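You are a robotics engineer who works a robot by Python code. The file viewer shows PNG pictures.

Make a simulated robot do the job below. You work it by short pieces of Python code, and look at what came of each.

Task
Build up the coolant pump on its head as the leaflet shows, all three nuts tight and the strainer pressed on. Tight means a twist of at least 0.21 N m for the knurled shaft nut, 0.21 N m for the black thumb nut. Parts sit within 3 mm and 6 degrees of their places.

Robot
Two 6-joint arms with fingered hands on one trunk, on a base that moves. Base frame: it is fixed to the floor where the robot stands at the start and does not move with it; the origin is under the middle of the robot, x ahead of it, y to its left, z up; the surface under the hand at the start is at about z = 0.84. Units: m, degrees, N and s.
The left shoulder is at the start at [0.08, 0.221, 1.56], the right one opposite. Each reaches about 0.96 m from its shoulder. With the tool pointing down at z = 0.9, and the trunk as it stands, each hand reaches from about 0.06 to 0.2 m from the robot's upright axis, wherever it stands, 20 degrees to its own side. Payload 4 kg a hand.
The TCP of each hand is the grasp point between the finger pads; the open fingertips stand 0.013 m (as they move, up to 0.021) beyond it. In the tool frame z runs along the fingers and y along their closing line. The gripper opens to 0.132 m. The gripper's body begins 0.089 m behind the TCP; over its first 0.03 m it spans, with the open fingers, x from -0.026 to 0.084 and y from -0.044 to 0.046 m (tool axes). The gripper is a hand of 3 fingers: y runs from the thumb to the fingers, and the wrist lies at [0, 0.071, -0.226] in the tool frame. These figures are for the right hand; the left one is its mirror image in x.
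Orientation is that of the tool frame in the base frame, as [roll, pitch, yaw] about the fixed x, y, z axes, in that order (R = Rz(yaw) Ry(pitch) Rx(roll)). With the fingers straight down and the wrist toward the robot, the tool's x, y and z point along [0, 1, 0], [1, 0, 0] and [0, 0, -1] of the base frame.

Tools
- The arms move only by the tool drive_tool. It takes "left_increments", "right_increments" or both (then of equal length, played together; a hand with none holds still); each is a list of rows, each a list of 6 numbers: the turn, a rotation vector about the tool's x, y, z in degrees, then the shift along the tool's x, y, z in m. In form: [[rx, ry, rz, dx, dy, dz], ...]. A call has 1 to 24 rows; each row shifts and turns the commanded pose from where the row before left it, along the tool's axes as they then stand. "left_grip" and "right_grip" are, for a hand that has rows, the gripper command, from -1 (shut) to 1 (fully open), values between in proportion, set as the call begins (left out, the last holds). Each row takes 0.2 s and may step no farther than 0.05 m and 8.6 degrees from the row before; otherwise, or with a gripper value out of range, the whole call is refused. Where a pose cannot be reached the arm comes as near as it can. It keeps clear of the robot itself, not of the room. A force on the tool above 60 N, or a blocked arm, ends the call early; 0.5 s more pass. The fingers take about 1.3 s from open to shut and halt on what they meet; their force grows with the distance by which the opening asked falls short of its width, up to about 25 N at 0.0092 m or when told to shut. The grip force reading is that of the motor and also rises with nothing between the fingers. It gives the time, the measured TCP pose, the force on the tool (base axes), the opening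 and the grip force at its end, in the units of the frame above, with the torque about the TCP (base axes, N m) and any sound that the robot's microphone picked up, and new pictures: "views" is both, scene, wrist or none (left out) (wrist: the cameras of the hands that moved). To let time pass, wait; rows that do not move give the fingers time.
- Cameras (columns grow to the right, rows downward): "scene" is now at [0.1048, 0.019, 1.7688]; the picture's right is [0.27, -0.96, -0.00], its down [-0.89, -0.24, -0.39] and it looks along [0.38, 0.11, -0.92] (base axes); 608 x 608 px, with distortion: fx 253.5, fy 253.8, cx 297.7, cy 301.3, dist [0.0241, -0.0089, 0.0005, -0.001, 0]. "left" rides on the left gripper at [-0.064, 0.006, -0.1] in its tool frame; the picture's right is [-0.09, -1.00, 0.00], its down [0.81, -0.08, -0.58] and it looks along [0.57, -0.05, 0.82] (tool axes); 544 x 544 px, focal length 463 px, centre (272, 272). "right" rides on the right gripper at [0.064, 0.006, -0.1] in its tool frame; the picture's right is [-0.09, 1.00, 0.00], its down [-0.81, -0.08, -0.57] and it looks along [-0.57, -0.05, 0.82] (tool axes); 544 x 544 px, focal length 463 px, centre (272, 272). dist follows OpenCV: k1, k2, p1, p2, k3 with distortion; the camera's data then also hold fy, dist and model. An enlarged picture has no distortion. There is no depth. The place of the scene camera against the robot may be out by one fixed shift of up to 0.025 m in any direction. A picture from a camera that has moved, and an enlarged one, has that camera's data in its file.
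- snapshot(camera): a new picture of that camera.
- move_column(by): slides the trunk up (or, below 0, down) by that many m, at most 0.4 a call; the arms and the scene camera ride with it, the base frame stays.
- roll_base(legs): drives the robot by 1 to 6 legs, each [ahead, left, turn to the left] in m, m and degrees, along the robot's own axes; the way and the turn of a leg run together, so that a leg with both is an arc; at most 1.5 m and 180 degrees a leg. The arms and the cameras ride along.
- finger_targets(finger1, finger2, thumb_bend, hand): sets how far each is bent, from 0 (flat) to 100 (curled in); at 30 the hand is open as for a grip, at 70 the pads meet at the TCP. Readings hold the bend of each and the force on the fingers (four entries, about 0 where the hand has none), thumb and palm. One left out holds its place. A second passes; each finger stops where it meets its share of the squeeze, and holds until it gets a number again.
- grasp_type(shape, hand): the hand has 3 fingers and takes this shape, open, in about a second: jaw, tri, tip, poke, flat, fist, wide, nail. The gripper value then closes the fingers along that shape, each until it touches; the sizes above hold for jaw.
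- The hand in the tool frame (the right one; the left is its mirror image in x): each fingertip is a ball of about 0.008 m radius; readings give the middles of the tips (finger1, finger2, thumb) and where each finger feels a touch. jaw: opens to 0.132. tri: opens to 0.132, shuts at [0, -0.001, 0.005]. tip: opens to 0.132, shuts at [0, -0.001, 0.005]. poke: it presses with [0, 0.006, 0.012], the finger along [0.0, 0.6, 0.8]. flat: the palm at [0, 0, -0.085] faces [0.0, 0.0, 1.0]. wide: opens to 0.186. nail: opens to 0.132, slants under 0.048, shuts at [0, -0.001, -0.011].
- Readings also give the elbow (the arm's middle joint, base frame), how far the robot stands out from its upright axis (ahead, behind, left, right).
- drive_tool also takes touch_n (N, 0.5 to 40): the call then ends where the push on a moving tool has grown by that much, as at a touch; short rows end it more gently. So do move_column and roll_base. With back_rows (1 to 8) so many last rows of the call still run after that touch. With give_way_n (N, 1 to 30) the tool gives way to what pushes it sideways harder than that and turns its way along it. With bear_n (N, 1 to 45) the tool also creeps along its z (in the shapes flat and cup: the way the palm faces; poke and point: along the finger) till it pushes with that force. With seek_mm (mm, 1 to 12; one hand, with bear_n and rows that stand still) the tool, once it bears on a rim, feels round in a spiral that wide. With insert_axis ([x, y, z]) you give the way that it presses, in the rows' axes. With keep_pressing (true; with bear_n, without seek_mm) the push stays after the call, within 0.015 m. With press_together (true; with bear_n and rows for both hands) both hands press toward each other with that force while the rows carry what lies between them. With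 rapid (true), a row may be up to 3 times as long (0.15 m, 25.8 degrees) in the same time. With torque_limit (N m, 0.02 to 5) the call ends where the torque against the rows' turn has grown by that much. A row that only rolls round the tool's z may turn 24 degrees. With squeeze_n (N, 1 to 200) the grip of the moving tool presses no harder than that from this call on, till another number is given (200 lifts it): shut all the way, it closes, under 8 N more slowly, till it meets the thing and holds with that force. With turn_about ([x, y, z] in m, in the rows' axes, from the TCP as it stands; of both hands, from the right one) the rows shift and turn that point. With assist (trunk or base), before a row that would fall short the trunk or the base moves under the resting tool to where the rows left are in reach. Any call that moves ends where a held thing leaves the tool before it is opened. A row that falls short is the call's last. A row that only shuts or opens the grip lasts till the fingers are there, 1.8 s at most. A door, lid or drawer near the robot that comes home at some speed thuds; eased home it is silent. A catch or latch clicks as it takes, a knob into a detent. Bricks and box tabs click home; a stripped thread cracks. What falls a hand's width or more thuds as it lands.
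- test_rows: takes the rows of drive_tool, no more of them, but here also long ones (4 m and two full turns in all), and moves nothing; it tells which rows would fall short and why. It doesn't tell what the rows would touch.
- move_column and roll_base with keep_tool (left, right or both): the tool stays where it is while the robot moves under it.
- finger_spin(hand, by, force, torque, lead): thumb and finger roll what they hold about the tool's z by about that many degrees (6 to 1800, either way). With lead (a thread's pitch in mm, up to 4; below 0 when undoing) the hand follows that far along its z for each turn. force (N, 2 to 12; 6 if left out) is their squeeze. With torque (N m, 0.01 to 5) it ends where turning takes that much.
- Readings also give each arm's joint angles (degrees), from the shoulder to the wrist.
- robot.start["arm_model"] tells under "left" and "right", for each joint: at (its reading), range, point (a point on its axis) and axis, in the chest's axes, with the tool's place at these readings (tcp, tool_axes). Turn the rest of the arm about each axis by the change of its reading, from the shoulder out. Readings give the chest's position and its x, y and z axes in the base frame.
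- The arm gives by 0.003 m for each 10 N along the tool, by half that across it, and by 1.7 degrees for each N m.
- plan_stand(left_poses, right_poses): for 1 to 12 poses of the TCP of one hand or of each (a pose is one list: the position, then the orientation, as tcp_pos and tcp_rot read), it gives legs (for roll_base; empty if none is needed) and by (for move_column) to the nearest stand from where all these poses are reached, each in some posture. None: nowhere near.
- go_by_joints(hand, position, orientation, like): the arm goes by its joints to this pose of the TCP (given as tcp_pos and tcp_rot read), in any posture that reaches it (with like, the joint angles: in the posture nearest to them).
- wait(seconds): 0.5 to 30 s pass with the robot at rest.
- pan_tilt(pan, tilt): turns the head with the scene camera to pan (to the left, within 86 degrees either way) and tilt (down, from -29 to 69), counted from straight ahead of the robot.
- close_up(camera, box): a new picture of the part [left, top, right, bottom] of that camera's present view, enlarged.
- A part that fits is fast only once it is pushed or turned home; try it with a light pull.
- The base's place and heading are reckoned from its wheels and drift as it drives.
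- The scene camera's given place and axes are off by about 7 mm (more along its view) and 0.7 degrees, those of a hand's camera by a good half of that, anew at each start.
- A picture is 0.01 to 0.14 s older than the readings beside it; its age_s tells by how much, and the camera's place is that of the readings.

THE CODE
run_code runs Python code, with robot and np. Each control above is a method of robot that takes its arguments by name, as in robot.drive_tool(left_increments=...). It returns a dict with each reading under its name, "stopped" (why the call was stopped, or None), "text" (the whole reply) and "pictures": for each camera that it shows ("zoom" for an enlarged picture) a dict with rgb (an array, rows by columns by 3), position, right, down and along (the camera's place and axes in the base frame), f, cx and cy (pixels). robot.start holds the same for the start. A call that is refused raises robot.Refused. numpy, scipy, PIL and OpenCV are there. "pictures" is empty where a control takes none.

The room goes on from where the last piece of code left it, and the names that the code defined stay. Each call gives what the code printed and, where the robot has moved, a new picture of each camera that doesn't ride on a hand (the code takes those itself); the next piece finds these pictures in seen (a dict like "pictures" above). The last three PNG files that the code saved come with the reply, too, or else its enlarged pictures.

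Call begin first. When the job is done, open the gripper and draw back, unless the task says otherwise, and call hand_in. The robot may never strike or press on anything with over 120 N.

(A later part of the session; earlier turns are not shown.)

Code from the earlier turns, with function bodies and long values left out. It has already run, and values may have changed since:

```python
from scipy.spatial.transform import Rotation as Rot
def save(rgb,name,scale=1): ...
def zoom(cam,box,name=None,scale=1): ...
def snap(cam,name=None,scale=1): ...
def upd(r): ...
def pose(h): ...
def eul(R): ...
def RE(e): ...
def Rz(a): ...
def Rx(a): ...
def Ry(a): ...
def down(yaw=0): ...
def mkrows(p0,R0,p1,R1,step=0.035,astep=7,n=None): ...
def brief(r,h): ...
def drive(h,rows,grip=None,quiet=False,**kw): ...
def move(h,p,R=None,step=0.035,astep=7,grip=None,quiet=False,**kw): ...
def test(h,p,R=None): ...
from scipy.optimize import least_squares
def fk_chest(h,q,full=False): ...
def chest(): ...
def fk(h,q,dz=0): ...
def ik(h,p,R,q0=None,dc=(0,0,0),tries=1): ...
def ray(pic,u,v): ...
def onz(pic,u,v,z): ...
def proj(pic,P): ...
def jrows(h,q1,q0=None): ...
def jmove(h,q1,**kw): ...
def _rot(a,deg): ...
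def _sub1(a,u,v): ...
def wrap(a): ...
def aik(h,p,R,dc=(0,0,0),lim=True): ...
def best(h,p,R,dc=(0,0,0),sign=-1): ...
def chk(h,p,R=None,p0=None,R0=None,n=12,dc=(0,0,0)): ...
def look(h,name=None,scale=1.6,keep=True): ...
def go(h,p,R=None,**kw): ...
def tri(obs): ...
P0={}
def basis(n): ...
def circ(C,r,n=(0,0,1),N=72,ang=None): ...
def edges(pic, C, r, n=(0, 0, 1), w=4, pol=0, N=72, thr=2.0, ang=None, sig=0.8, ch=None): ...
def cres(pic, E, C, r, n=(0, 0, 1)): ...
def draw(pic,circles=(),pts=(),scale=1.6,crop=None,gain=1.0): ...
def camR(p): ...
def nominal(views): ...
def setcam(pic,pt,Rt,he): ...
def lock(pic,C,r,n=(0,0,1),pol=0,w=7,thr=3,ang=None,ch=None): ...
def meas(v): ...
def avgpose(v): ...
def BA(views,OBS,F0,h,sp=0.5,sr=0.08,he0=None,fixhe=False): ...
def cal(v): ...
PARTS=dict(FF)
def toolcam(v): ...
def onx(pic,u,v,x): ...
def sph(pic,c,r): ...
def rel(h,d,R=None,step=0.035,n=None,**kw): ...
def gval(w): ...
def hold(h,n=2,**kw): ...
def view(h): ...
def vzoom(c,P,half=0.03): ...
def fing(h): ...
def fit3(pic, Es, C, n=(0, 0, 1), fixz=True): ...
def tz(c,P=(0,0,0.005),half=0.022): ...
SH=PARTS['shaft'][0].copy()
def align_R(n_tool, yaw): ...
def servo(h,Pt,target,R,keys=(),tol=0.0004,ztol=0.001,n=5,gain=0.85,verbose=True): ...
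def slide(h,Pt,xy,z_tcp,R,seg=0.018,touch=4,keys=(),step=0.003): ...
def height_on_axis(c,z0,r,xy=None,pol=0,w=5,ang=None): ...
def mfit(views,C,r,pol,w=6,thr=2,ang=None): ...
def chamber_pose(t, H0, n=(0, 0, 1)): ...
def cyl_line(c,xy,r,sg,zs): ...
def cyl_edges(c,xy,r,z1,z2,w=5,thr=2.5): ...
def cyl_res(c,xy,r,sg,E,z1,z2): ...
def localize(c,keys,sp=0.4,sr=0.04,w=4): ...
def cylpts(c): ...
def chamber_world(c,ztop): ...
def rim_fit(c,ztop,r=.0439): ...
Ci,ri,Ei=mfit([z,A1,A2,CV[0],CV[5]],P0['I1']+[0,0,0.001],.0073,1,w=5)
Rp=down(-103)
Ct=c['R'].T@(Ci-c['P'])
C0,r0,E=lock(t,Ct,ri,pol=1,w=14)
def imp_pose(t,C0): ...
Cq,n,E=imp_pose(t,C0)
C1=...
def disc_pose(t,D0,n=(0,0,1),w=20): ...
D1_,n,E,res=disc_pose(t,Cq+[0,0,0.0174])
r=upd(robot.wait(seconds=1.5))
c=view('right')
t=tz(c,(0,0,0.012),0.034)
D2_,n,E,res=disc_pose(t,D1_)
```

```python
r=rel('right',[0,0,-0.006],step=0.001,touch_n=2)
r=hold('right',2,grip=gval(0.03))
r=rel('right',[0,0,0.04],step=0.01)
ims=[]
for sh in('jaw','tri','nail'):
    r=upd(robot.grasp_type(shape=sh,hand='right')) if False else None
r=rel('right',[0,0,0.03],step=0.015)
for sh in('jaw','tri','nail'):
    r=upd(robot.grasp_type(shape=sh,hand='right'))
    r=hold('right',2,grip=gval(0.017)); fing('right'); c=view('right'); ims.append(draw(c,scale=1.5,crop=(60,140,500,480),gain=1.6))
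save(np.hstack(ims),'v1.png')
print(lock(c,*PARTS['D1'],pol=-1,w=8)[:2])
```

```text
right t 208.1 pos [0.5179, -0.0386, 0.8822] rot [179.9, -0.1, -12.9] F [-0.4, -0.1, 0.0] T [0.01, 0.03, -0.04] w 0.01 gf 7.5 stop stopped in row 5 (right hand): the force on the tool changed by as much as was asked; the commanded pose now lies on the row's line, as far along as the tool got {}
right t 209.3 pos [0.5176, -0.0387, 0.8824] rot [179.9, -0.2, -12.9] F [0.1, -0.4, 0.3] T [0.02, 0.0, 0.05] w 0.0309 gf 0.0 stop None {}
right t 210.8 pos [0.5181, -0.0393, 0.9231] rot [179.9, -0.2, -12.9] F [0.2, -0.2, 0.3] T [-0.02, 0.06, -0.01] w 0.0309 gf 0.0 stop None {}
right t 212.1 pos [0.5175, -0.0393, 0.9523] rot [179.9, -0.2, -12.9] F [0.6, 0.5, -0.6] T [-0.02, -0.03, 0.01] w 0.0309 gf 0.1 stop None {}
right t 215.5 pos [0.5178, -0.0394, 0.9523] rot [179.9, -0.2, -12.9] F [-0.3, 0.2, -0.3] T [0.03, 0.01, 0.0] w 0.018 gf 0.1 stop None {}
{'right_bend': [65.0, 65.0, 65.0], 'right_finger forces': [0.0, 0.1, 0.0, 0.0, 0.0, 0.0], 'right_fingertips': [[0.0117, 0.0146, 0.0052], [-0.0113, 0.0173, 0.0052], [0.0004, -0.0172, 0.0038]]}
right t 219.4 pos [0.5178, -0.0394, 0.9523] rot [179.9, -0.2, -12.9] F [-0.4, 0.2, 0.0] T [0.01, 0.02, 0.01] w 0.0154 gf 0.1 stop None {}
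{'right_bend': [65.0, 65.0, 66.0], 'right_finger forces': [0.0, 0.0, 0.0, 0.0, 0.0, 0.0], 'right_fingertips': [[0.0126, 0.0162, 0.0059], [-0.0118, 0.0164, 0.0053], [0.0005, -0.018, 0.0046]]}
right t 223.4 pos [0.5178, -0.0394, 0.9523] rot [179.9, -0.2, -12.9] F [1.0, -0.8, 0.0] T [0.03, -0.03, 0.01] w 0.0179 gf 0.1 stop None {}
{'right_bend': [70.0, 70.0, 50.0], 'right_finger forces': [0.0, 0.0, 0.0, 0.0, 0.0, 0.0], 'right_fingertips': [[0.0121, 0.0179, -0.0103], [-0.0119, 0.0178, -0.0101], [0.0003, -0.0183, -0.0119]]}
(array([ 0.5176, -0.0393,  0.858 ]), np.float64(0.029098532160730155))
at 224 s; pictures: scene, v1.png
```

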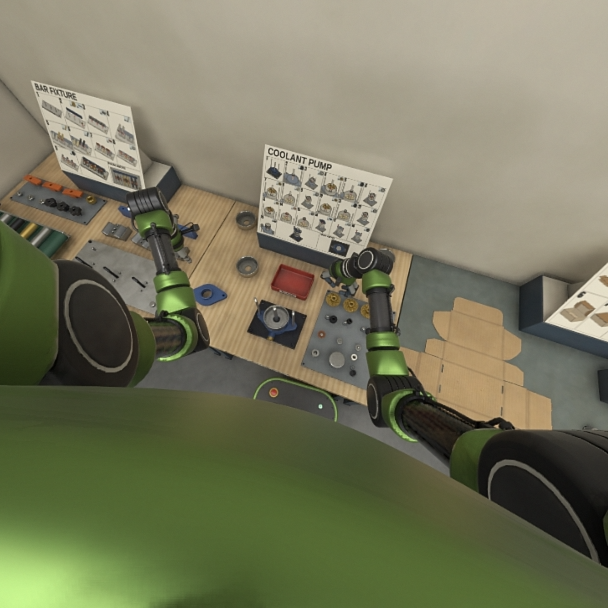

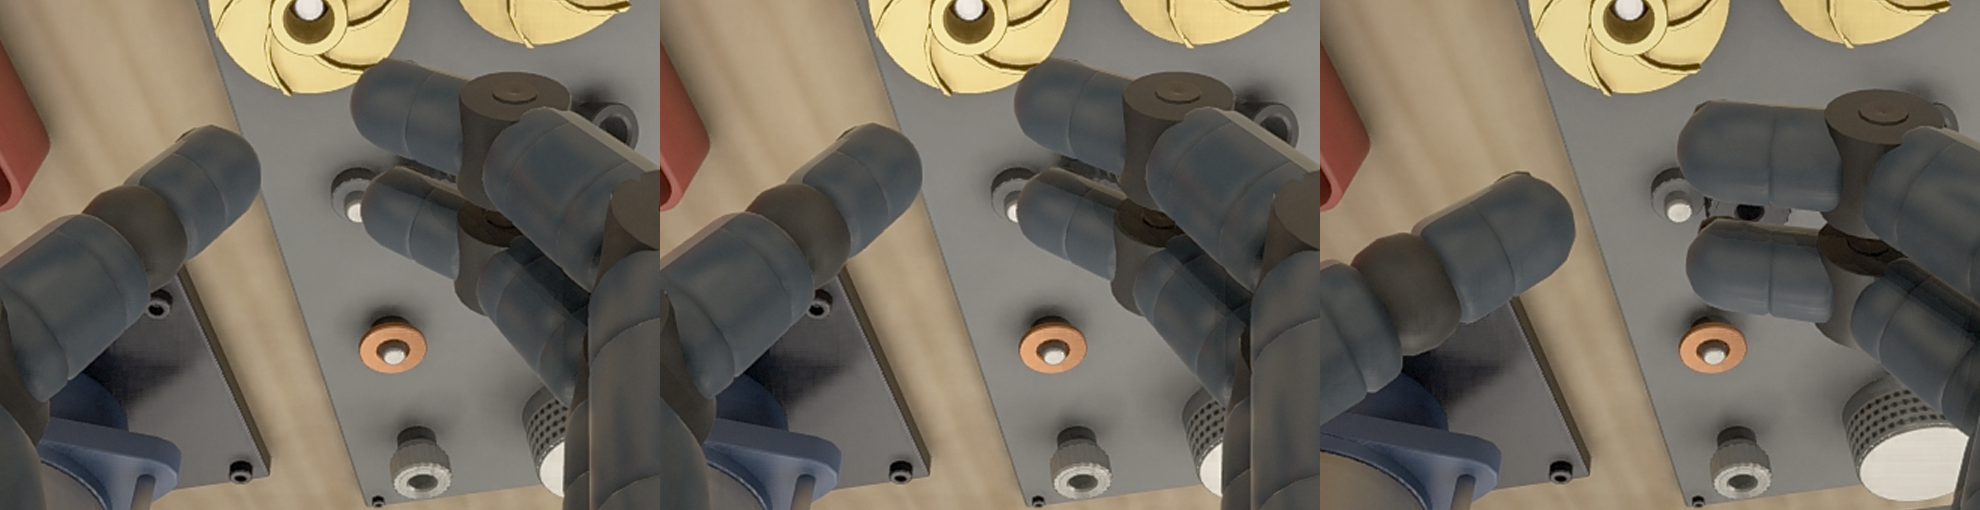

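```python
hold('right',2,grip=gval(0.0255),quiet=True)
c=servo('right',[0,0.0012,-0.011],Ci+[0,0,0.016],Rp,['D2','orange','wA'],tol=0.0007,n=3)
r=rel('right',[0,0,-0.011],step=0.003,touch_n=2.5)
r=rel('right',[0,0,-0.012],step=0.001,touch_n=2.5); fing('right')
r=hold('right',4,bear_n=3); fing('right')
r=hold('right',3,grip=-1,squeeze_n=6,bear_n=3); r=hold('right',2); fing('right')
c=view('right'); Ct=c['R'].T@(Ci-c['P']); print('hub top in tool',Ct); t=tz(c,(0,0,-0.005),0.034)
C0,r0,E=lock(t,Ct,ri,pol=1,w=14); print(C0,r0,fit3(t,[(E,ri,0)],C0,fixz=False))
save(draw(t,[(Ct,ri)],E,gain=1.2),'v1.png')
```

```text
err mm [  0.09   0.66 -76.15] ang 0.22 ['D2', 'orange'] [-0.17  0.09 -0.03]
 err mm [-0.21 -0.01  0.93] ang 0.22 ['orange', 'wA'] [ 0.05  0.15 -0.13]
right t 230.7 pos [0.5171, -0.0367, 0.8661] rot [179.9, -0.2, -12.9] F [0.9, 0.1, -0.9] T [0.01, 0.02, -0.03] w 0.0255 gf 0.0 stop None {}
right t 233.2 pos [0.5186, -0.0385, 0.8611] rot [179.9, -0.1, -12.9] F [-0.3, -0.3, 0.8] T [0.03, 0.0, 0.01] w 0.0255 gf 0.0 stop stopped in row 10 (right hand): the force on the tool changed by as much as was asked; the commanded pose now lies on the row's line, as far along as the tool got {}
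{'right_bend': [68.0, 68.0, 48.0], 'right_finger forces': [0.1, 0.0, 0.1, 0.0, 0.8, 0.1], 'right_fingertips': [[0.0126, 0.0193, -0.0108], [-0.0115, 0.0204, -0.0109], [-0.0003, -0.0219, -0.0123]], 'right_touch': [None, None, [-0.0018, -0.0212, -0.0015]]}
right t 234.6 pos [0.5181, -0.0386, 0.86] rot [-180.0, -0.2, -12.9] F [1.2, 0.5, 2.7] T [0.05, -0.02, -0.02] w 0.0257 gf 0.2 stop None {}
{'right_bend': [68.0, 68.0, 48.0], 'right_finger forces': [0.5, 0.1, 0.0, 0.0, 1.9, 0.0], 'right_fingertips': [[0.0118, 0.0209, -0.0112], [-0.0115, 0.0204, -0.0109], [-0.0003, -0.0219, -0.0123]], 'right_touch': [[0.0066, 0.0161, -0.0024], None, [-0.0002, -0.0209, -0.0003]]}
right t 235.8 pos [0.5181, -0.0385, 0.8598] rot [179.9, -0.2, -12.9] F [0.7, 0.4, 0.7] T [0.02, 0.0, 0.0] w 0.0145 gf 6.0 stop None {}
right t 236.4 pos [0.5181, -0.0386, 0.8598] rot [179.9, -0.2, -12.9] F [-0.7, 0.3, 0.6] T [0.03, 0.02, -0.01] w 0.0146 gf 6.4 stop None {}
{'right_bend': [71.0, 71.0, 52.0], 'right_finger forces': [2.6, 2.9, 0.0, 0.0, 6.6, 0.0], 'right_fingertips': [[0.0118, 0.0151, -0.0102], [-0.0123, 0.0152, -0.011], [0.0003, -0.0168, -0.0129]], 'right_touch': [[0.0076, 0.0095, -0.0055], [-0.007, 0.0098, -0.0062], [0.0003, -0.0101, -0.0086]]}
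hub top in tool [ 0.0004  0.0011 -0.0123]
[ 0.0005  0.0027 -0.0123] 0.007149021368650979 (array([-0.0002,  0.0027, -0.0113]), array([-0.0041,  0.0041,  1.    ]), 0.10090487729994756)
at 237 s; pictures: scene, v1.png
```

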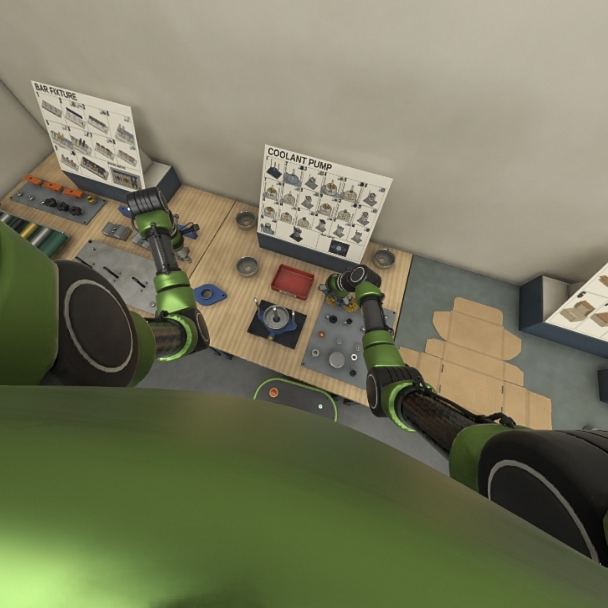

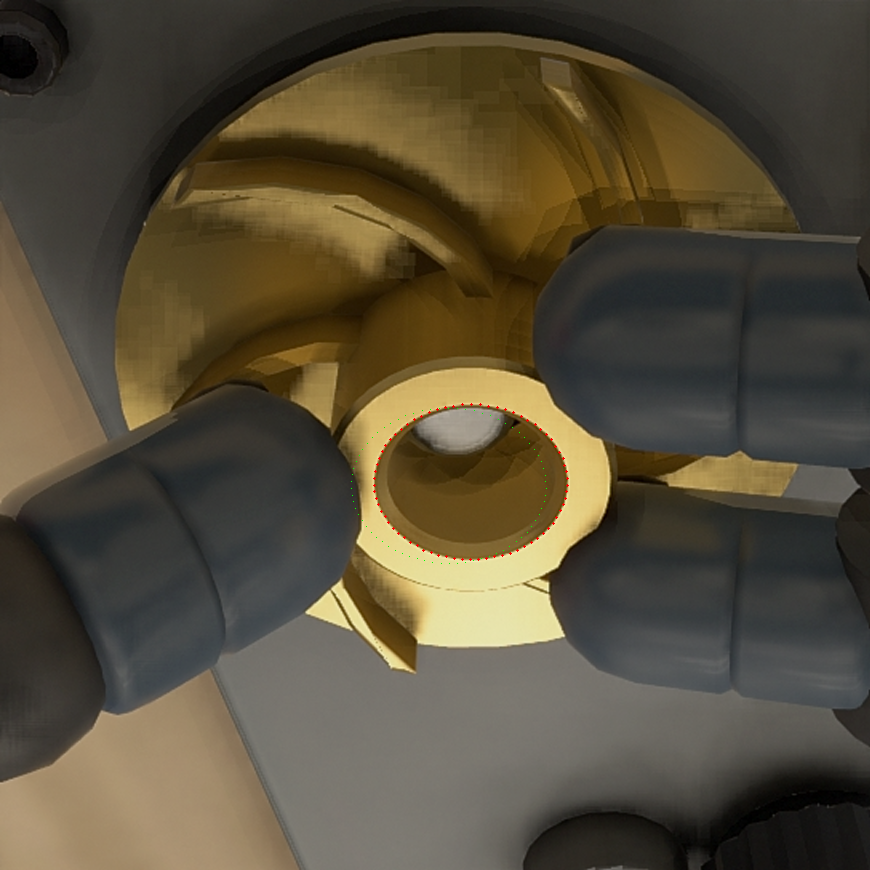

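```python
r=hold('right',2,grip=-1,squeeze_n=8)
c=view('right'); t=tz(c,(0,0,-0.005),0.034); Cq,n,E=imp_pose(t,C0); print(Cq,n)
r=rel('right',[0,0,0.004],step=0.001); r=upd(robot.wait(seconds=1.5)); fing('right')
c=view('right'); t=tz(c,(0,0,-0.005),0.034); C1,n,E=imp_pose(t,Cq); print(C1,n)
if np.linalg.norm(C1-Cq)<0.0012:
    r=rel('right',[0,0,0.012],step=0.003); r=upd(robot.wait(seconds=3)); fing('right')
    c=view('right'); t=tz(c,(0,0,-0.005),0.034); C1,n,E=imp_pose(t,Cq); print(C1,n)
save(draw(t,[(Cq,ri)],E,gain=1.2),'v1.png')
```

```text
right t 237.4 pos [0.5182, -0.0386, 0.86] rot [179.9, -0.2, -12.9] F [-0.5, 0.1, 1.2] T [0.02, 0.01, -0.01] w 0.0144 gf 7.7 stop None {}
[-0.0001  0.0025 -0.0113] [-0.0026  0.0226  0.9997]
right t 239.0 pos [0.5178, -0.0383, 0.8624] rot [179.9, -0.2, -12.9] F [0.1, -0.7, -0.4] T [0.05, 0.01, -0.01] w 0.0136 gf 8.1 stop None {}
{'right_bend': [71.0, 71.0, 52.0], 'right_finger forces': [3.0, 3.8, 0.0, 0.0, 6.1, 0.0], 'right_fingertips': [[0.0118, 0.0151, -0.0102], [-0.0123, 0.0152, -0.011], [-0.0002, -0.0163, -0.0121]], 'right_touch': [[0.0066, 0.0102, -0.0063], [-0.007, 0.0077, -0.0053], [0.0005, -0.009, -0.0092]]}
[-0.0001  0.0025 -0.0108] [-0.0011  0.0106  0.9999]
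right t 242.4 pos [0.5181, -0.0382, 0.875] rot [179.9, -0.2, -12.9] F [-0.3, -0.4, -0.3] T [-0.01, 0.0, -0.01] w 0.0136 gf 7.7 stop None {}
{'right_bend': [71.0, 71.0, 52.0], 'right_finger forces': [3.8, 3.7, 0.1, 0.1, 6.7, 0.0], 'right_fingertips': [[0.0118, 0.0151, -0.0102], [-0.0123, 0.0152, -0.011], [-0.0002, -0.0163, -0.0121]], 'right_touch': [[0.0071, 0.009, -0.0051], [-0.0067, 0.0097, -0.005], [-0.0005, -0.0096, -0.0087]]}
[-0.0002  0.0024 -0.0107] [0.0052 0.0185 0.9998]
at 246 s; pictures: scene, v1.png
```

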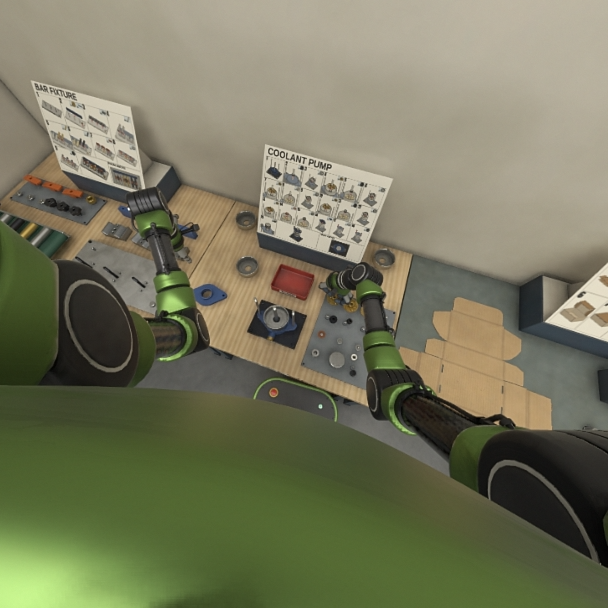

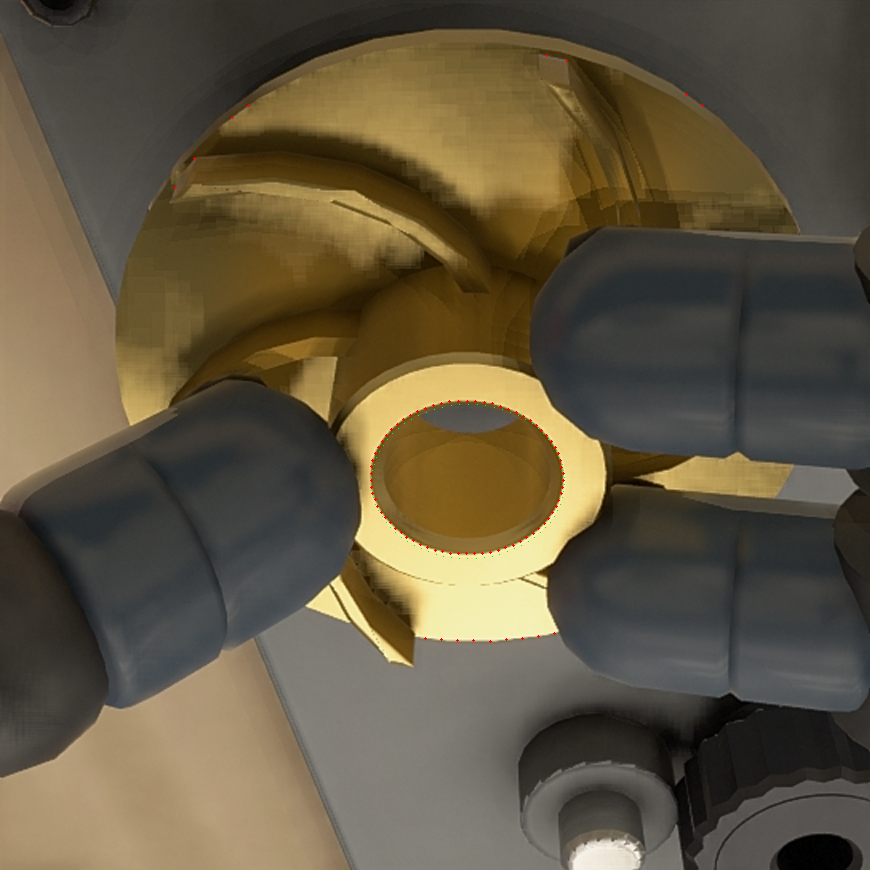

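```python
def imp_pose(t,C0):
    C,r,E=lock(t,C0,.00722,pol=1,w=10)
    if C is None: return None,None,None
    C,n,res=fit3(t,[(E,.00722,0)],C,fixz=False); n=np.array([0,0,1.])*np.sign(n[2])
    for w in(14,5):
        En=edges(t,C+0.0154*n,.029,n,w=w,pol=-1,thr=8,ang=np.r_[-55:55:3],ch=(1,0,-1))
        Ef=edges(t,C+0.0134*n,.029,n,w=w,pol=-1,thr=8,ang=np.r_[165:195:2],ch=(1,0,-1))
        C,n,res=fit3(t,[(E,.00722,0),(En,.029,0.0154),(Ef,.029,0.0134)],C,n,fixz=False)
    return C,n,np.vstack([E,En,Ef])
C1,n,E=imp_pose(t,C1); print(C1,n)
def carry(h,pts,step=0.022,astep=5):
    for p,R in pts:
        r=go(h,p,R,step=step,astep=astep,quiet=True)
        if r['stopped']: raise RuntimeError(r['stopped'])
    brief(r,h)
Rg=align_R(n,-50)
p=pose('right')[0]
carry('right',[(np.r_[p[:2],0.93],None),([0.49,-0.02,1.06],down(-85)),(np.r_[(SH-Rg@C1)[:2],1.06],Rg)])
c=view('right'); t=tz(c,(0,0,-0.005),0.034); C2,n2,E=imp_pose(t,C1); print(C2,n2)
save(np.hstack([draw(c,[PARTS[k] for k in('shaft','rodL','rodR')],gain=1.3),draw(t,[],E,gain=1.2)]),'v1.png')
```

```text
[ 0.0002  0.0024 -0.0112] [0.0062 0.0164 0.9998]
right t 251.8 pos [0.3661, 0.1478, 1.0634] rot [-179.2, 0.2, 39.8] F [0.0, 0.6, -1.9] T [-0.02, 0.0, -0.01] w 0.0136 gf 8.2 stop None {}
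[ 0.0002  0.0023 -0.011 ] [0.0126 0.0112 0.9999]
at 252 s; pictures: scene, v1.png
```

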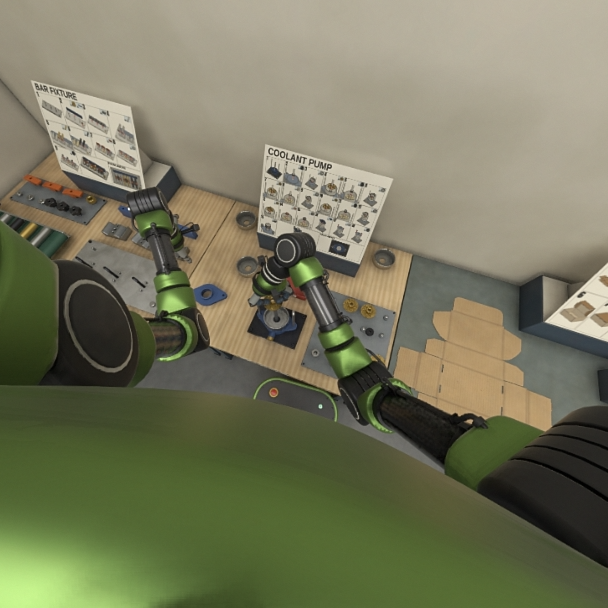

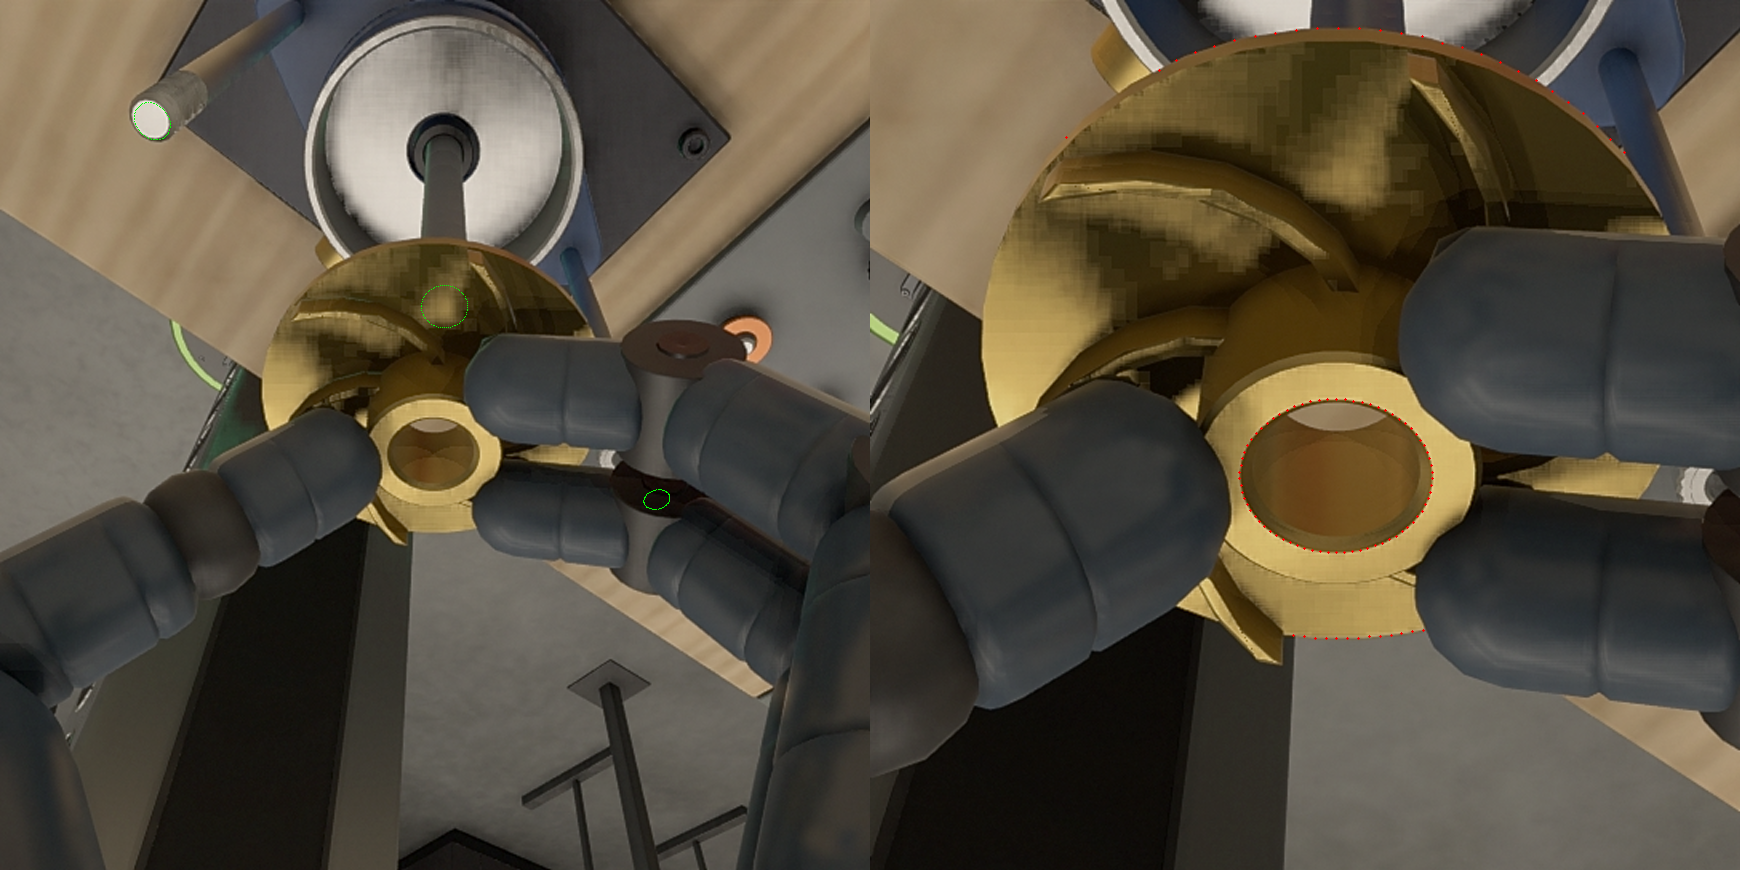

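```python
HK=['rodL','rodR','shaft','|shaft','|rodL','|rodR']
def put_on(h,Ct,n,height,yaw,z_end,axis=None,keys=None,ztop=None,touch=3):
    axis=SH if axis is None else axis; keys=HK if keys is None else keys
    n=np.array(n)/np.linalg.norm(n); Rg=align_R(n,yaw); Pb=Ct+n*height
    c=servo(h,Pb,axis+[0,0,0.004],Rg,keys,tol=0.00055,n=5)
    r=rel(h,[0,0,-0.004-min(height,0.012)-0.002],step=0.001,touch_n=touch); fing(h)
    if r['stopped']: return view(h),False
    c=slide(h,Ct+n*height/2,axis,z_end,Rg,keys=keys,seg=0.02)
    return c,True
n=(n+n2)/2
c,ok=put_on('right',C2,n,0.0155,-50,0.933)
print(ok,c['P']); save(draw(c,[(np.r_[SH[:2],0.924],.0439)],gain=1.3),'v1.png')
```

```text
err mm [  0.11  -1.59 -34.88] ang 0.22 ['rodL', '|shaft', '|rodL', '|rodR'] [-0.18 -0.3  -0.  ]
 err mm [-0.83  0.68  1.38] ang 0.23 ['rodL', 'rodR', '|shaft', '|rodL'] [-0.55 -0.17  0.  ]
 err mm [ 0.58  0.66 -0.09] ang 0.24 ['rodL', '|shaft', '|rodL'] [-0.49  0.17 -0.03]
 err mm [ 0.41  0.68 -0.14] ang 0.24 ['rodL', '|shaft', '|rodL'] [-0.43  0.16 -0.03]
 err mm [-0.46 -0.5   0.4 ] ang 0.29 ['rodL', '|shaft', '|rodL'] [-0.56 -0.3   0.43]
 err mm [-0.43 -0.49  0.46] ang 0.28 ['rodL', '|shaft', '|rodL'] [-0.59 -0.31  0.41]
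right t 263.5 pos [0.3659, 0.1462, 1.011] rot [-179.1, 0.3, 39.8] F [1.4, 0.0, -0.3] T [0.0, 0.0, 0.02] w 0.0137 gf 8.3 stop None {}
{'right_bend': [72.0, 72.0, 52.0], 'right_finger forces': [3.9, 3.9, 0.0, 0.0, 6.5, 0.0], 'right_fingertips': [[0.0118, 0.0151, -0.0102], [-0.0121, 0.0138, -0.0104], [-0.0002, -0.0163, -0.0121]], 'right_touch': [[0.0065, 0.0092, -0.0048], [-0.0065, 0.0093, -0.004], [0.0001, -0.0091, -0.0099]]}
  z 1.0116 exy [-0.02 -0.24] F [-0.3 -0.5 -1.6]
  z 0.991 exy [-0.16  0.5 ] F [-1.3  0.  -0.6]
  z 0.9713 exy [-0.5  -0.22] F [ 0.7 -1.  -0.6]
  z 0.9516 exy [0.01 0.  ] F [-0.6  0.4 -0.5]
True [0.3655 0.1459 0.9314]
at 274 s; pictures: scene, v1.png
```

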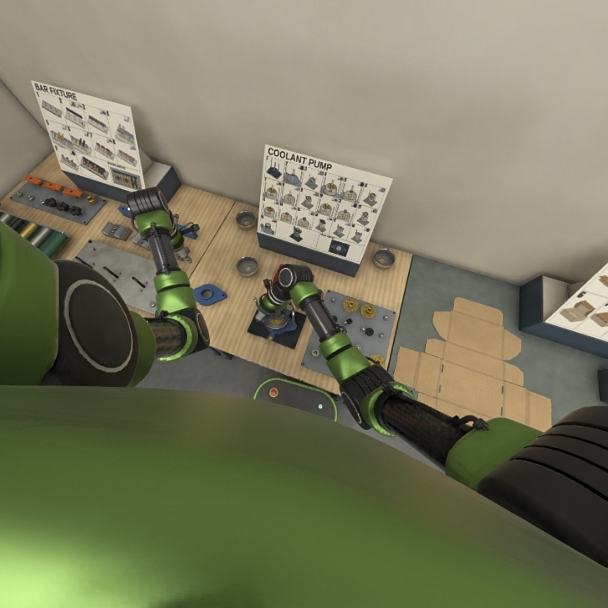

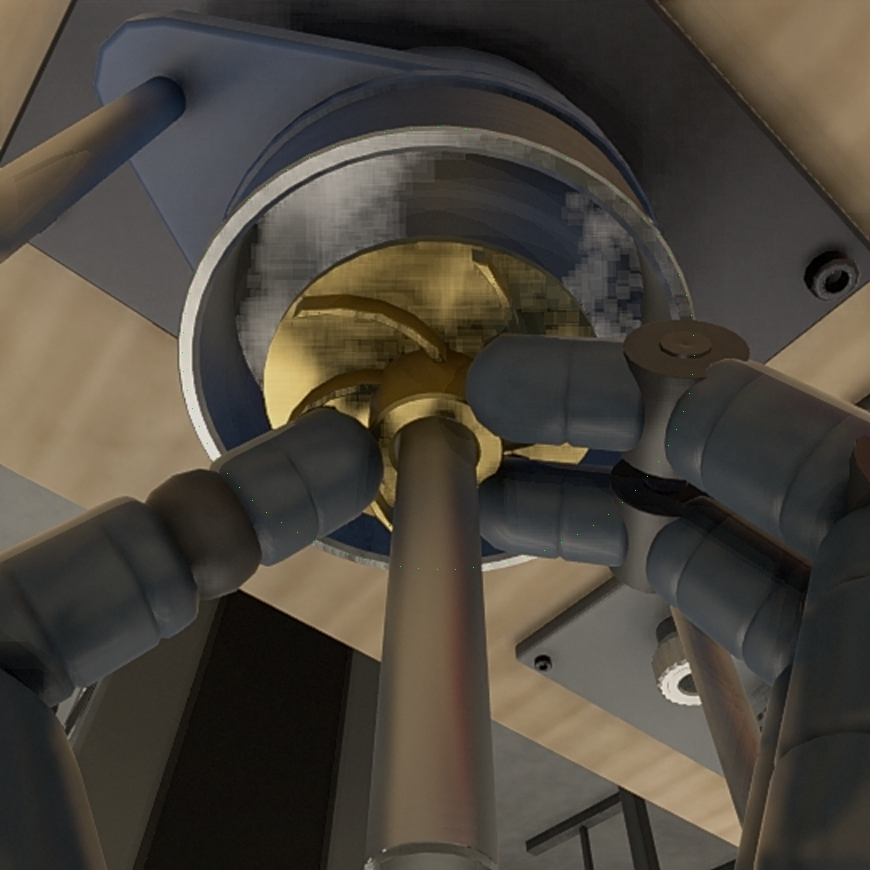

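```python
def sounds(r): 
    return [l for l in r['text'].split('\n') if any(w in l.lower() for w in('sound','heard','click','thud','crack','microph'))]
r=hold('right',3,grip=gval(0.024)); print(sounds(r))
r=rel('right',[0,0,0.02],step=0.01,touch_n=5)
c=localize(view('right'),HK); z=vzoom(c,np.r_[SH[:2],0.915],0.045)
print(height_on_axis(z,0.918,.0104,pol=-1,w=8,ang=np.r_[-80:160:4]),height_on_axis(z,0.905,.029,pol=-1,w=8))
save(draw(z,[(np.r_[SH[:2],0.9182],.0104),(np.r_[SH[:2],0.9048],.029)],gain=1.3),'v1.png')
rel('right',[0,0,1.065-c['P'][2]],step=0.015,touch_n=5)
go('right',[0.44,-0.08,1.05],down(-90),grip=gval(0.046),quiet=True)
SV=[]
for p,R in[([0.455,-0.118,0.895],down(-95)),([0.45,-0.125,0.895],down(-40)),([0.455,-0.115,0.895],down(-140))]:
    go('right',p,R,quiet=True); c=localize(view('right'),['orange','wA','wB','D2','D3']); SV.append(vzoom(c,P0['S2']-[0,0,0.005],0.028)); print(c['used'])
save(np.hstack([draw(z,scale=1.2,gain=1.8) for z in SV]),'v2.png')
```

```text
right t 274.9 pos [0.3654, 0.1474, 0.9329] rot [-179.2, 0.3, 39.9] F [-0.1, -0.4, -0.1] T [-0.01, -0.01, 0.02] w 0.0227 gf 0.0 stop None {}
[]
right t 276.4 pos [0.365, 0.1456, 0.9523] rot [-179.2, 0.3, 39.9] F [0.1, 0.5, 1.0] T [-0.04, 0.0, 0.03] w 0.0227 gf 0.0 stop None {}
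(array([0.3676, 0.1437, 0.9181]), np.float64(10.6), 35) (array([0.3676, 0.1437, 0.9061]), np.float64(28.95), 35)
right t 281.9 pos [0.3648, 0.1469, 1.0641] rot [-179.2, 0.3, 39.8] F [-0.1, -0.3, 0.3] T [0.01, -0.01, 0.05] w 0.0227 gf 0.1 stop None {}
['orange', 'wB']
['wA', 'wB']
['orange', 'D2']
at 293 s; pictures: scene, v1.png, v2.png
```

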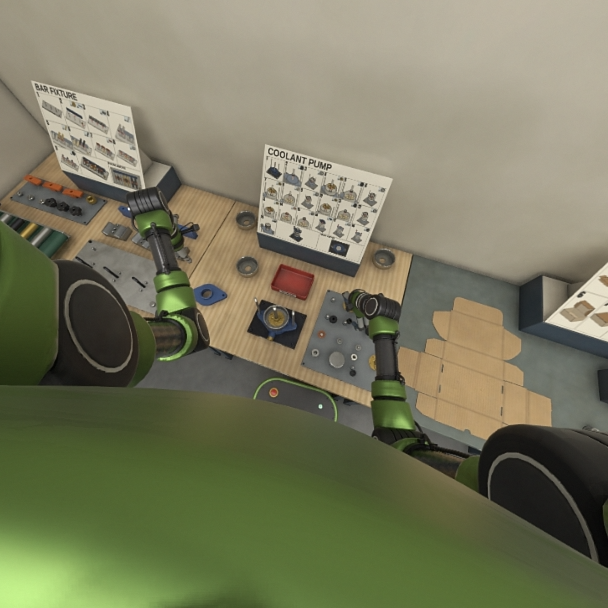

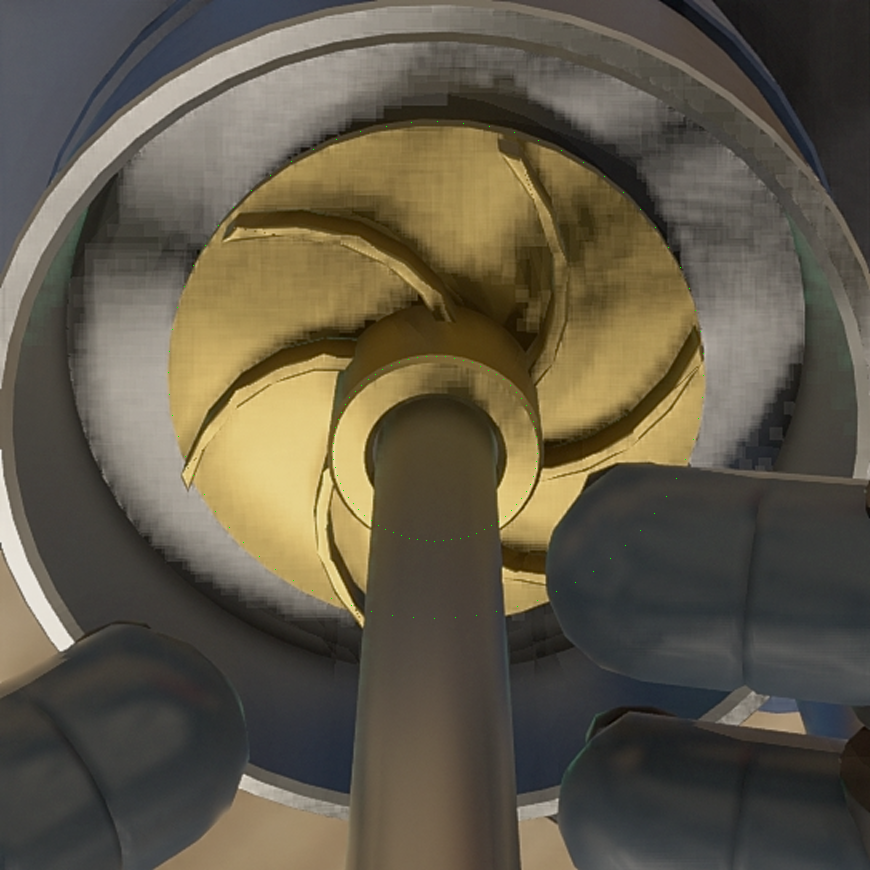

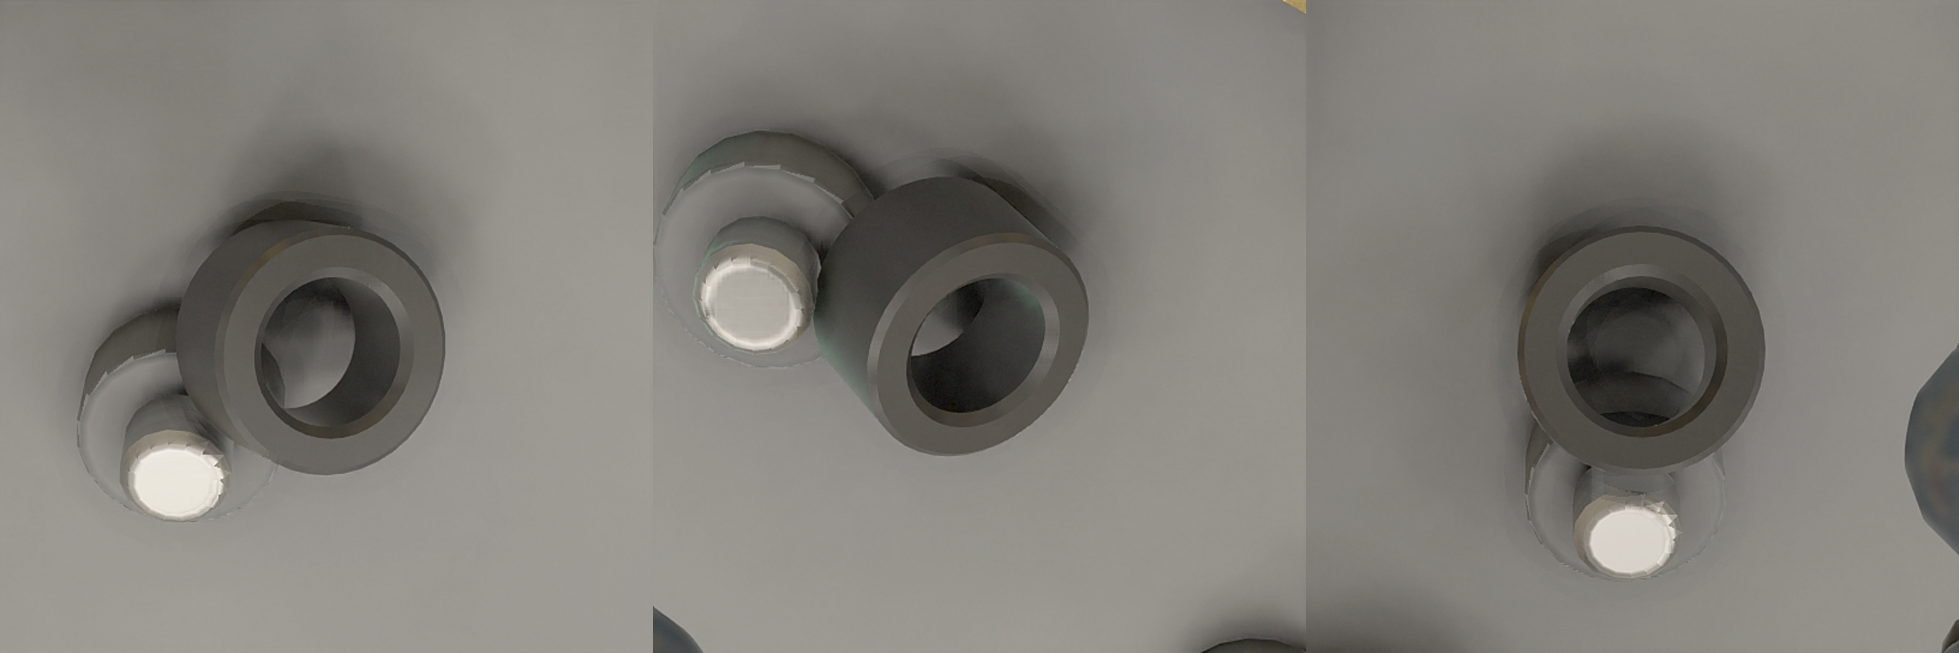

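```python
cs=[(331/1.2,352/1.2),((981-653)/1.2,349/1.2),((1642-1306)/1.2,349/1.2)]
C,e=tri([(z,u,v) for z,(u,v) in zip(SV,cs)]); print(C,e)
n=Rz(-52)@Ry(25)@np.array([0,0,1.])
for w in(10,5,3):
    Es=[edges(z,C,.00722,n,w=w,pol=0,thr=1.0) for z in SV]
    a,b,_=basis(n)
    def un(x): nn=n+x[3]*a*.017+x[4]*b*.017; return C+x[:3]*1e-3,nn/np.linalg.norm(nn)
    s=least_squares(lambda x:np.concatenate([cres(z,E,un(x)[0],.00722,un(x)[1]) for z,E in zip(SV,Es)]),np.zeros(5),loss='cauchy',f_scale=1)
    C,n=un(s.x); print(C,n,np.degrees(np.arccos(n[2])),np.degrees(np.arctan2(n[1],n[0])))
S2C,S2n=C,n
save(np.hstack([draw(z,[(C,.00722,n),(C-.0005*n,.01025,n),(C-.012*n,.01025,n),(np.r_[P0['P2'][:2],.8525],.0095),(np.r_[P0['P2'][:2],.8605],.0035)],scale=1.2,gain=1.8) for z in SV]),'v2.png')
```

```text
[ 0.4478 -0.119   0.8621] [0.9, 1.4, 1.7]
[ 0.4478 -0.1191  0.8629] [ 0.2138 -0.4138  0.8849] 27.762955388205963 -62.672713606009324
[ 0.4478 -0.1192  0.863 ] [ 0.2146 -0.416   0.8837] 27.909430079781355 -62.71322037417158
[ 0.4478 -0.1192  0.8629] [ 0.2153 -0.4111  0.8858] 27.651698577490833 -62.35763670631278
at 293 s; pictures: v2.png
```

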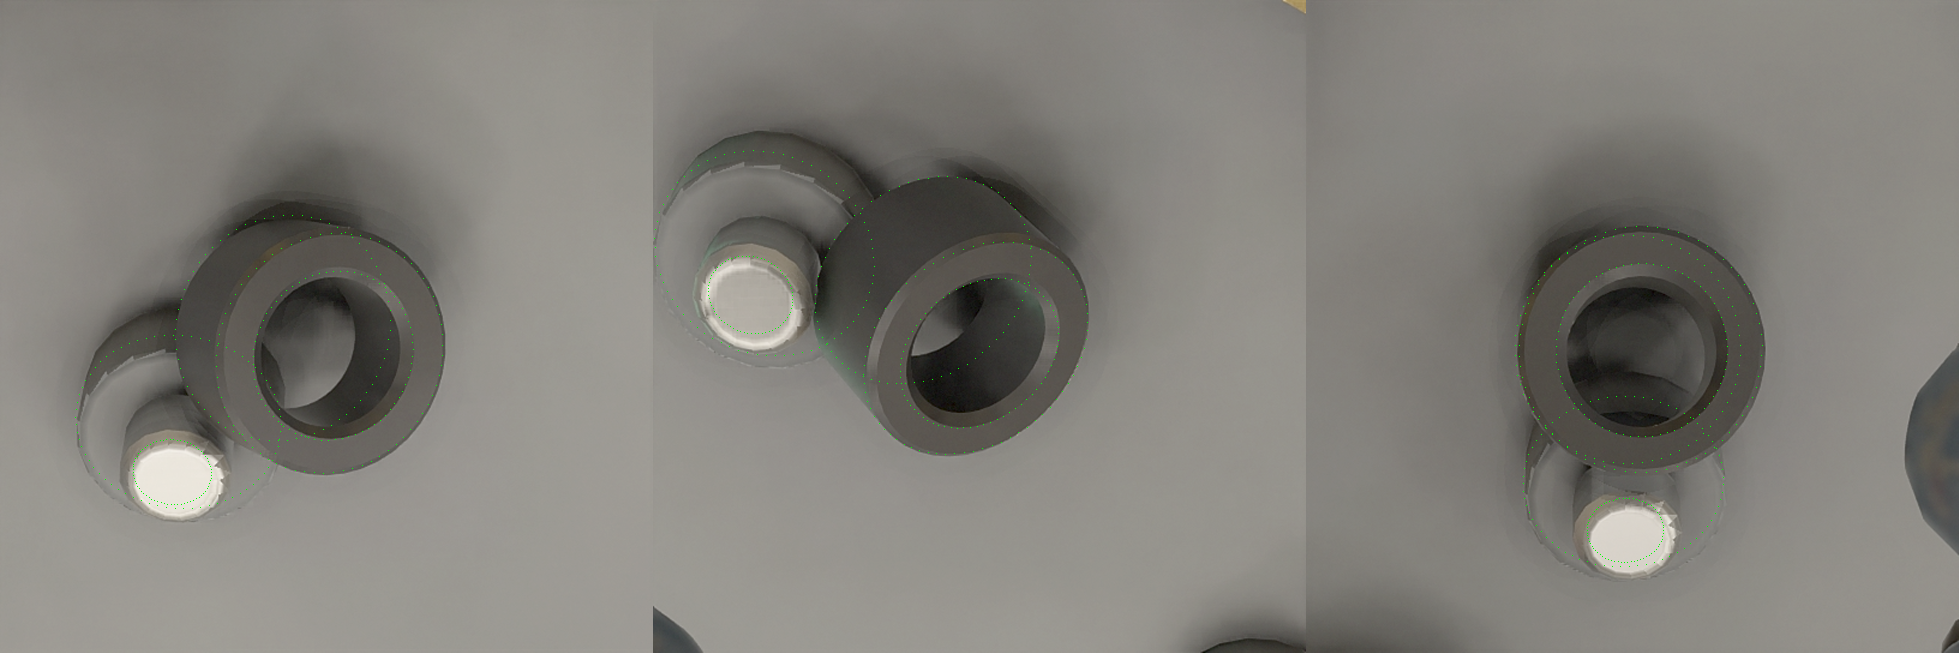

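```python
def tiltR(n_up,yaw):
    n=np.array(n_up,float); n/=np.linalg.norm(n); ax=np.cross([0,0,1],n); s=np.linalg.norm(ax)
    return Rot.from_rotvec(ax/s*np.arcsin(s)).as_matrix()@down(yaw)
for yaw in(-120,-130,-140,-150,-160):
    R=tiltR(S2n,yaw); p=S2C-R@np.array([0,0.002,-0.0115]); q,m=best('right',p,R)
    pts={'nail1':[[.017,.013,-.002],[.007,.013,-.002]],'nail2':[[-.017,.013,-.002],[-.007,.013,-.002]],'thumbnail':[[.004,-.02,-.001],[-.004,-.02,-.001]],'dip1':[[.021,.04,-.0195]],'ball1':[[.012,.019,-.0105]],'ball2':[[-.012,.019,-.0105]]}
    print(yaw,q.round(0),round(m),{k:[(round((p+R@x)[2],4),round(np.linalg.norm((p+R@x)[:2]-P0['P2'][:2]),4)) for x in np.array(v)] for k,v in pts.items()})
print(pose('right'))
```

```text
-120 [  6.   6.   0.  64.  62. -75. 102.] 40 {'nail1': [(np.float64(0.8451), np.float64(0.0332)), (np.float64(0.849), np.float64(0.0259))], 'nail2': [(np.float64(0.8584), np.float64(0.0184)), (np.float64(0.8545), np.float64(0.0189))], 'thumbnail': [(np.float64(0.8575), np.float64(0.0236)), (np.float64(0.8607), np.float64(0.0182))], 'dip1': [(np.float64(0.8523), np.float64(0.0602))], 'ball1': [(np.float64(0.8531), np.float64(0.0367))], 'ball2': [(np.float64(0.8625), np.float64(0.0264))]}
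-130 [  6.   4.   0.  67.  60. -69. 112.] 46 {'nail1': [(np.float64(0.8453), np.float64(0.0329)), (np.float64(0.8496), np.float64(0.0253))], 'nail2': [(np.float64(0.8599), np.float64(0.0158)), (np.float64(0.8556), np.float64(0.0172))], 'thumbnail': [(np.float64(0.8558), np.float64(0.0258)), (np.float64(0.8592), np.float64(0.0209))], 'dip1': [(np.float64(0.8543), np.float64(0.0591))], 'ball1': [(np.float64(0.8539), np.float64(0.036))], 'ball2': [(np.float64(0.8642), np.float64(0.0239))]}
-140 [  5.   2.   0.  70.  56. -63. 123.] 49 {'nail1': [(np.float64(0.8457), np.float64(0.0324)), (np.float64(0.8502), np.float64(0.0245))], 'nail2': [(np.float64(0.8611), np.float64(0.013)), (np.float64(0.8566), np.float64(0.0154))], 'thumbnail': [(np.float64(0.854), np.float64(0.0278)), (np.float64(0.8576), np.float64(0.0234))], 'dip1': [(np.float64(0.8567), np.float64(0.0577))], 'ball1': [(np.float64(0.8549), np.float64(0.035))], 'ball2': [(np.float64(0.8658), np.float64(0.0212))]}
-150 [  3.   0.   0.  73.  51. -58. 134.] 38 {'nail1': [(np.float64(0.8464), np.float64(0.0318)), (np.float64(0.8511), np.float64(0.0236))], 'nail2': [(np.float64(0.8622), np.float64(0.01)), (np.float64(0.8575), np.float64(0.0134))], 'thumbnail': [(np.float64(0.8522), np.float64(0.0295)), (np.float64(0.8559), np.float64(0.0257))], 'dip1': [(np.float64(0.8596), np.float64(0.0559))], 'ball1': [(np.float64(0.8562), np.float64(0.0338))], 'ball2': [(np.float64(0.8673), np.float64(0.0182))]}
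-160 [  2.  -1.   0.  75.  44. -54. 148.] 24 {'nail1': [(np.float64(0.8474), np.float64(0.031)), (np.float64(0.852), np.float64(0.0225))], 'nail2': [(np.float64(0.863), np.float64(0.007)), (np.float64(0.8584), np.float64(0.0113))], 'thumbnail': [(np.float64(0.8504), np.float64(0.031)), (np.float64(0.8541), np.float64(0.0277))], 'dip1': [(np.float64(0.8627), np.float64(0.0538))], 'ball1': [(np.float64(0.8576), np.float64(0.0323))], 'ball2': [(np.float64(0.8686), np.float64(0.0151))]}
(array([ 0.4542, -0.1147,  0.8948]), array([[ 0.6481, -0.7615, -0.0002],
       [-0.7615, -0.6481, -0.0025],
       [ 0.0017,  0.0017, -1.    ]]))
at 293 s; pictures: none, as the robot has not moved
```

```python
Rp=tiltR(S2n,-155); Pt=np.array([0,0.0015,-0.0115])
hold('right',2,grip=gval(0.024),quiet=True)
go('right',S2C+0.04*S2n-Rp@Pt,Rp,step=0.02,astep=5,touch_n=5)
c=servo('right',Pt,S2C+0.016*S2n,Rp,['orange','wA','wB','D2'],tol=0.0007,n=3)
z=vzoom(c,S2C,0.03); C,r_,E=lock(z,S2C,.00722,S2n,pol=0,w=8,thr=1); print(C-S2C,r_)
save(np.hstack([draw(c,[(S2C,.00722,S2n)],gain=1.7),draw(z,[(S2C,.00722,S2n)],gain=1.7)]),'v1.png')
```

```text
right t 296.4 pos [0.4559, -0.1317, 0.8871] rot [178.5, 27.5, -65.6] F [0.3, -0.6, 0.0] T [-0.01, -0.04, 0.01] w 0.0241 gf 0.0 stop None {}
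 err mm [ -6.39  11.57 -20.29] ang 0.23 [] [0. 0. 0.]
 err mm [ 0.37  0.24 -1.1 ] ang 0.2 [] [0. 0. 0.]
 err mm [ 1.11 -0.55  1.18] ang 0.23 [] [0. 0. 0.]
 err mm [0.91 0.43 0.12] ang 0.18 [] [0. 0. 0.]
[-0.001  -0.0002  0.0001] 0.00711448365346905
at 302 s; pictures: scene, v1.png
```

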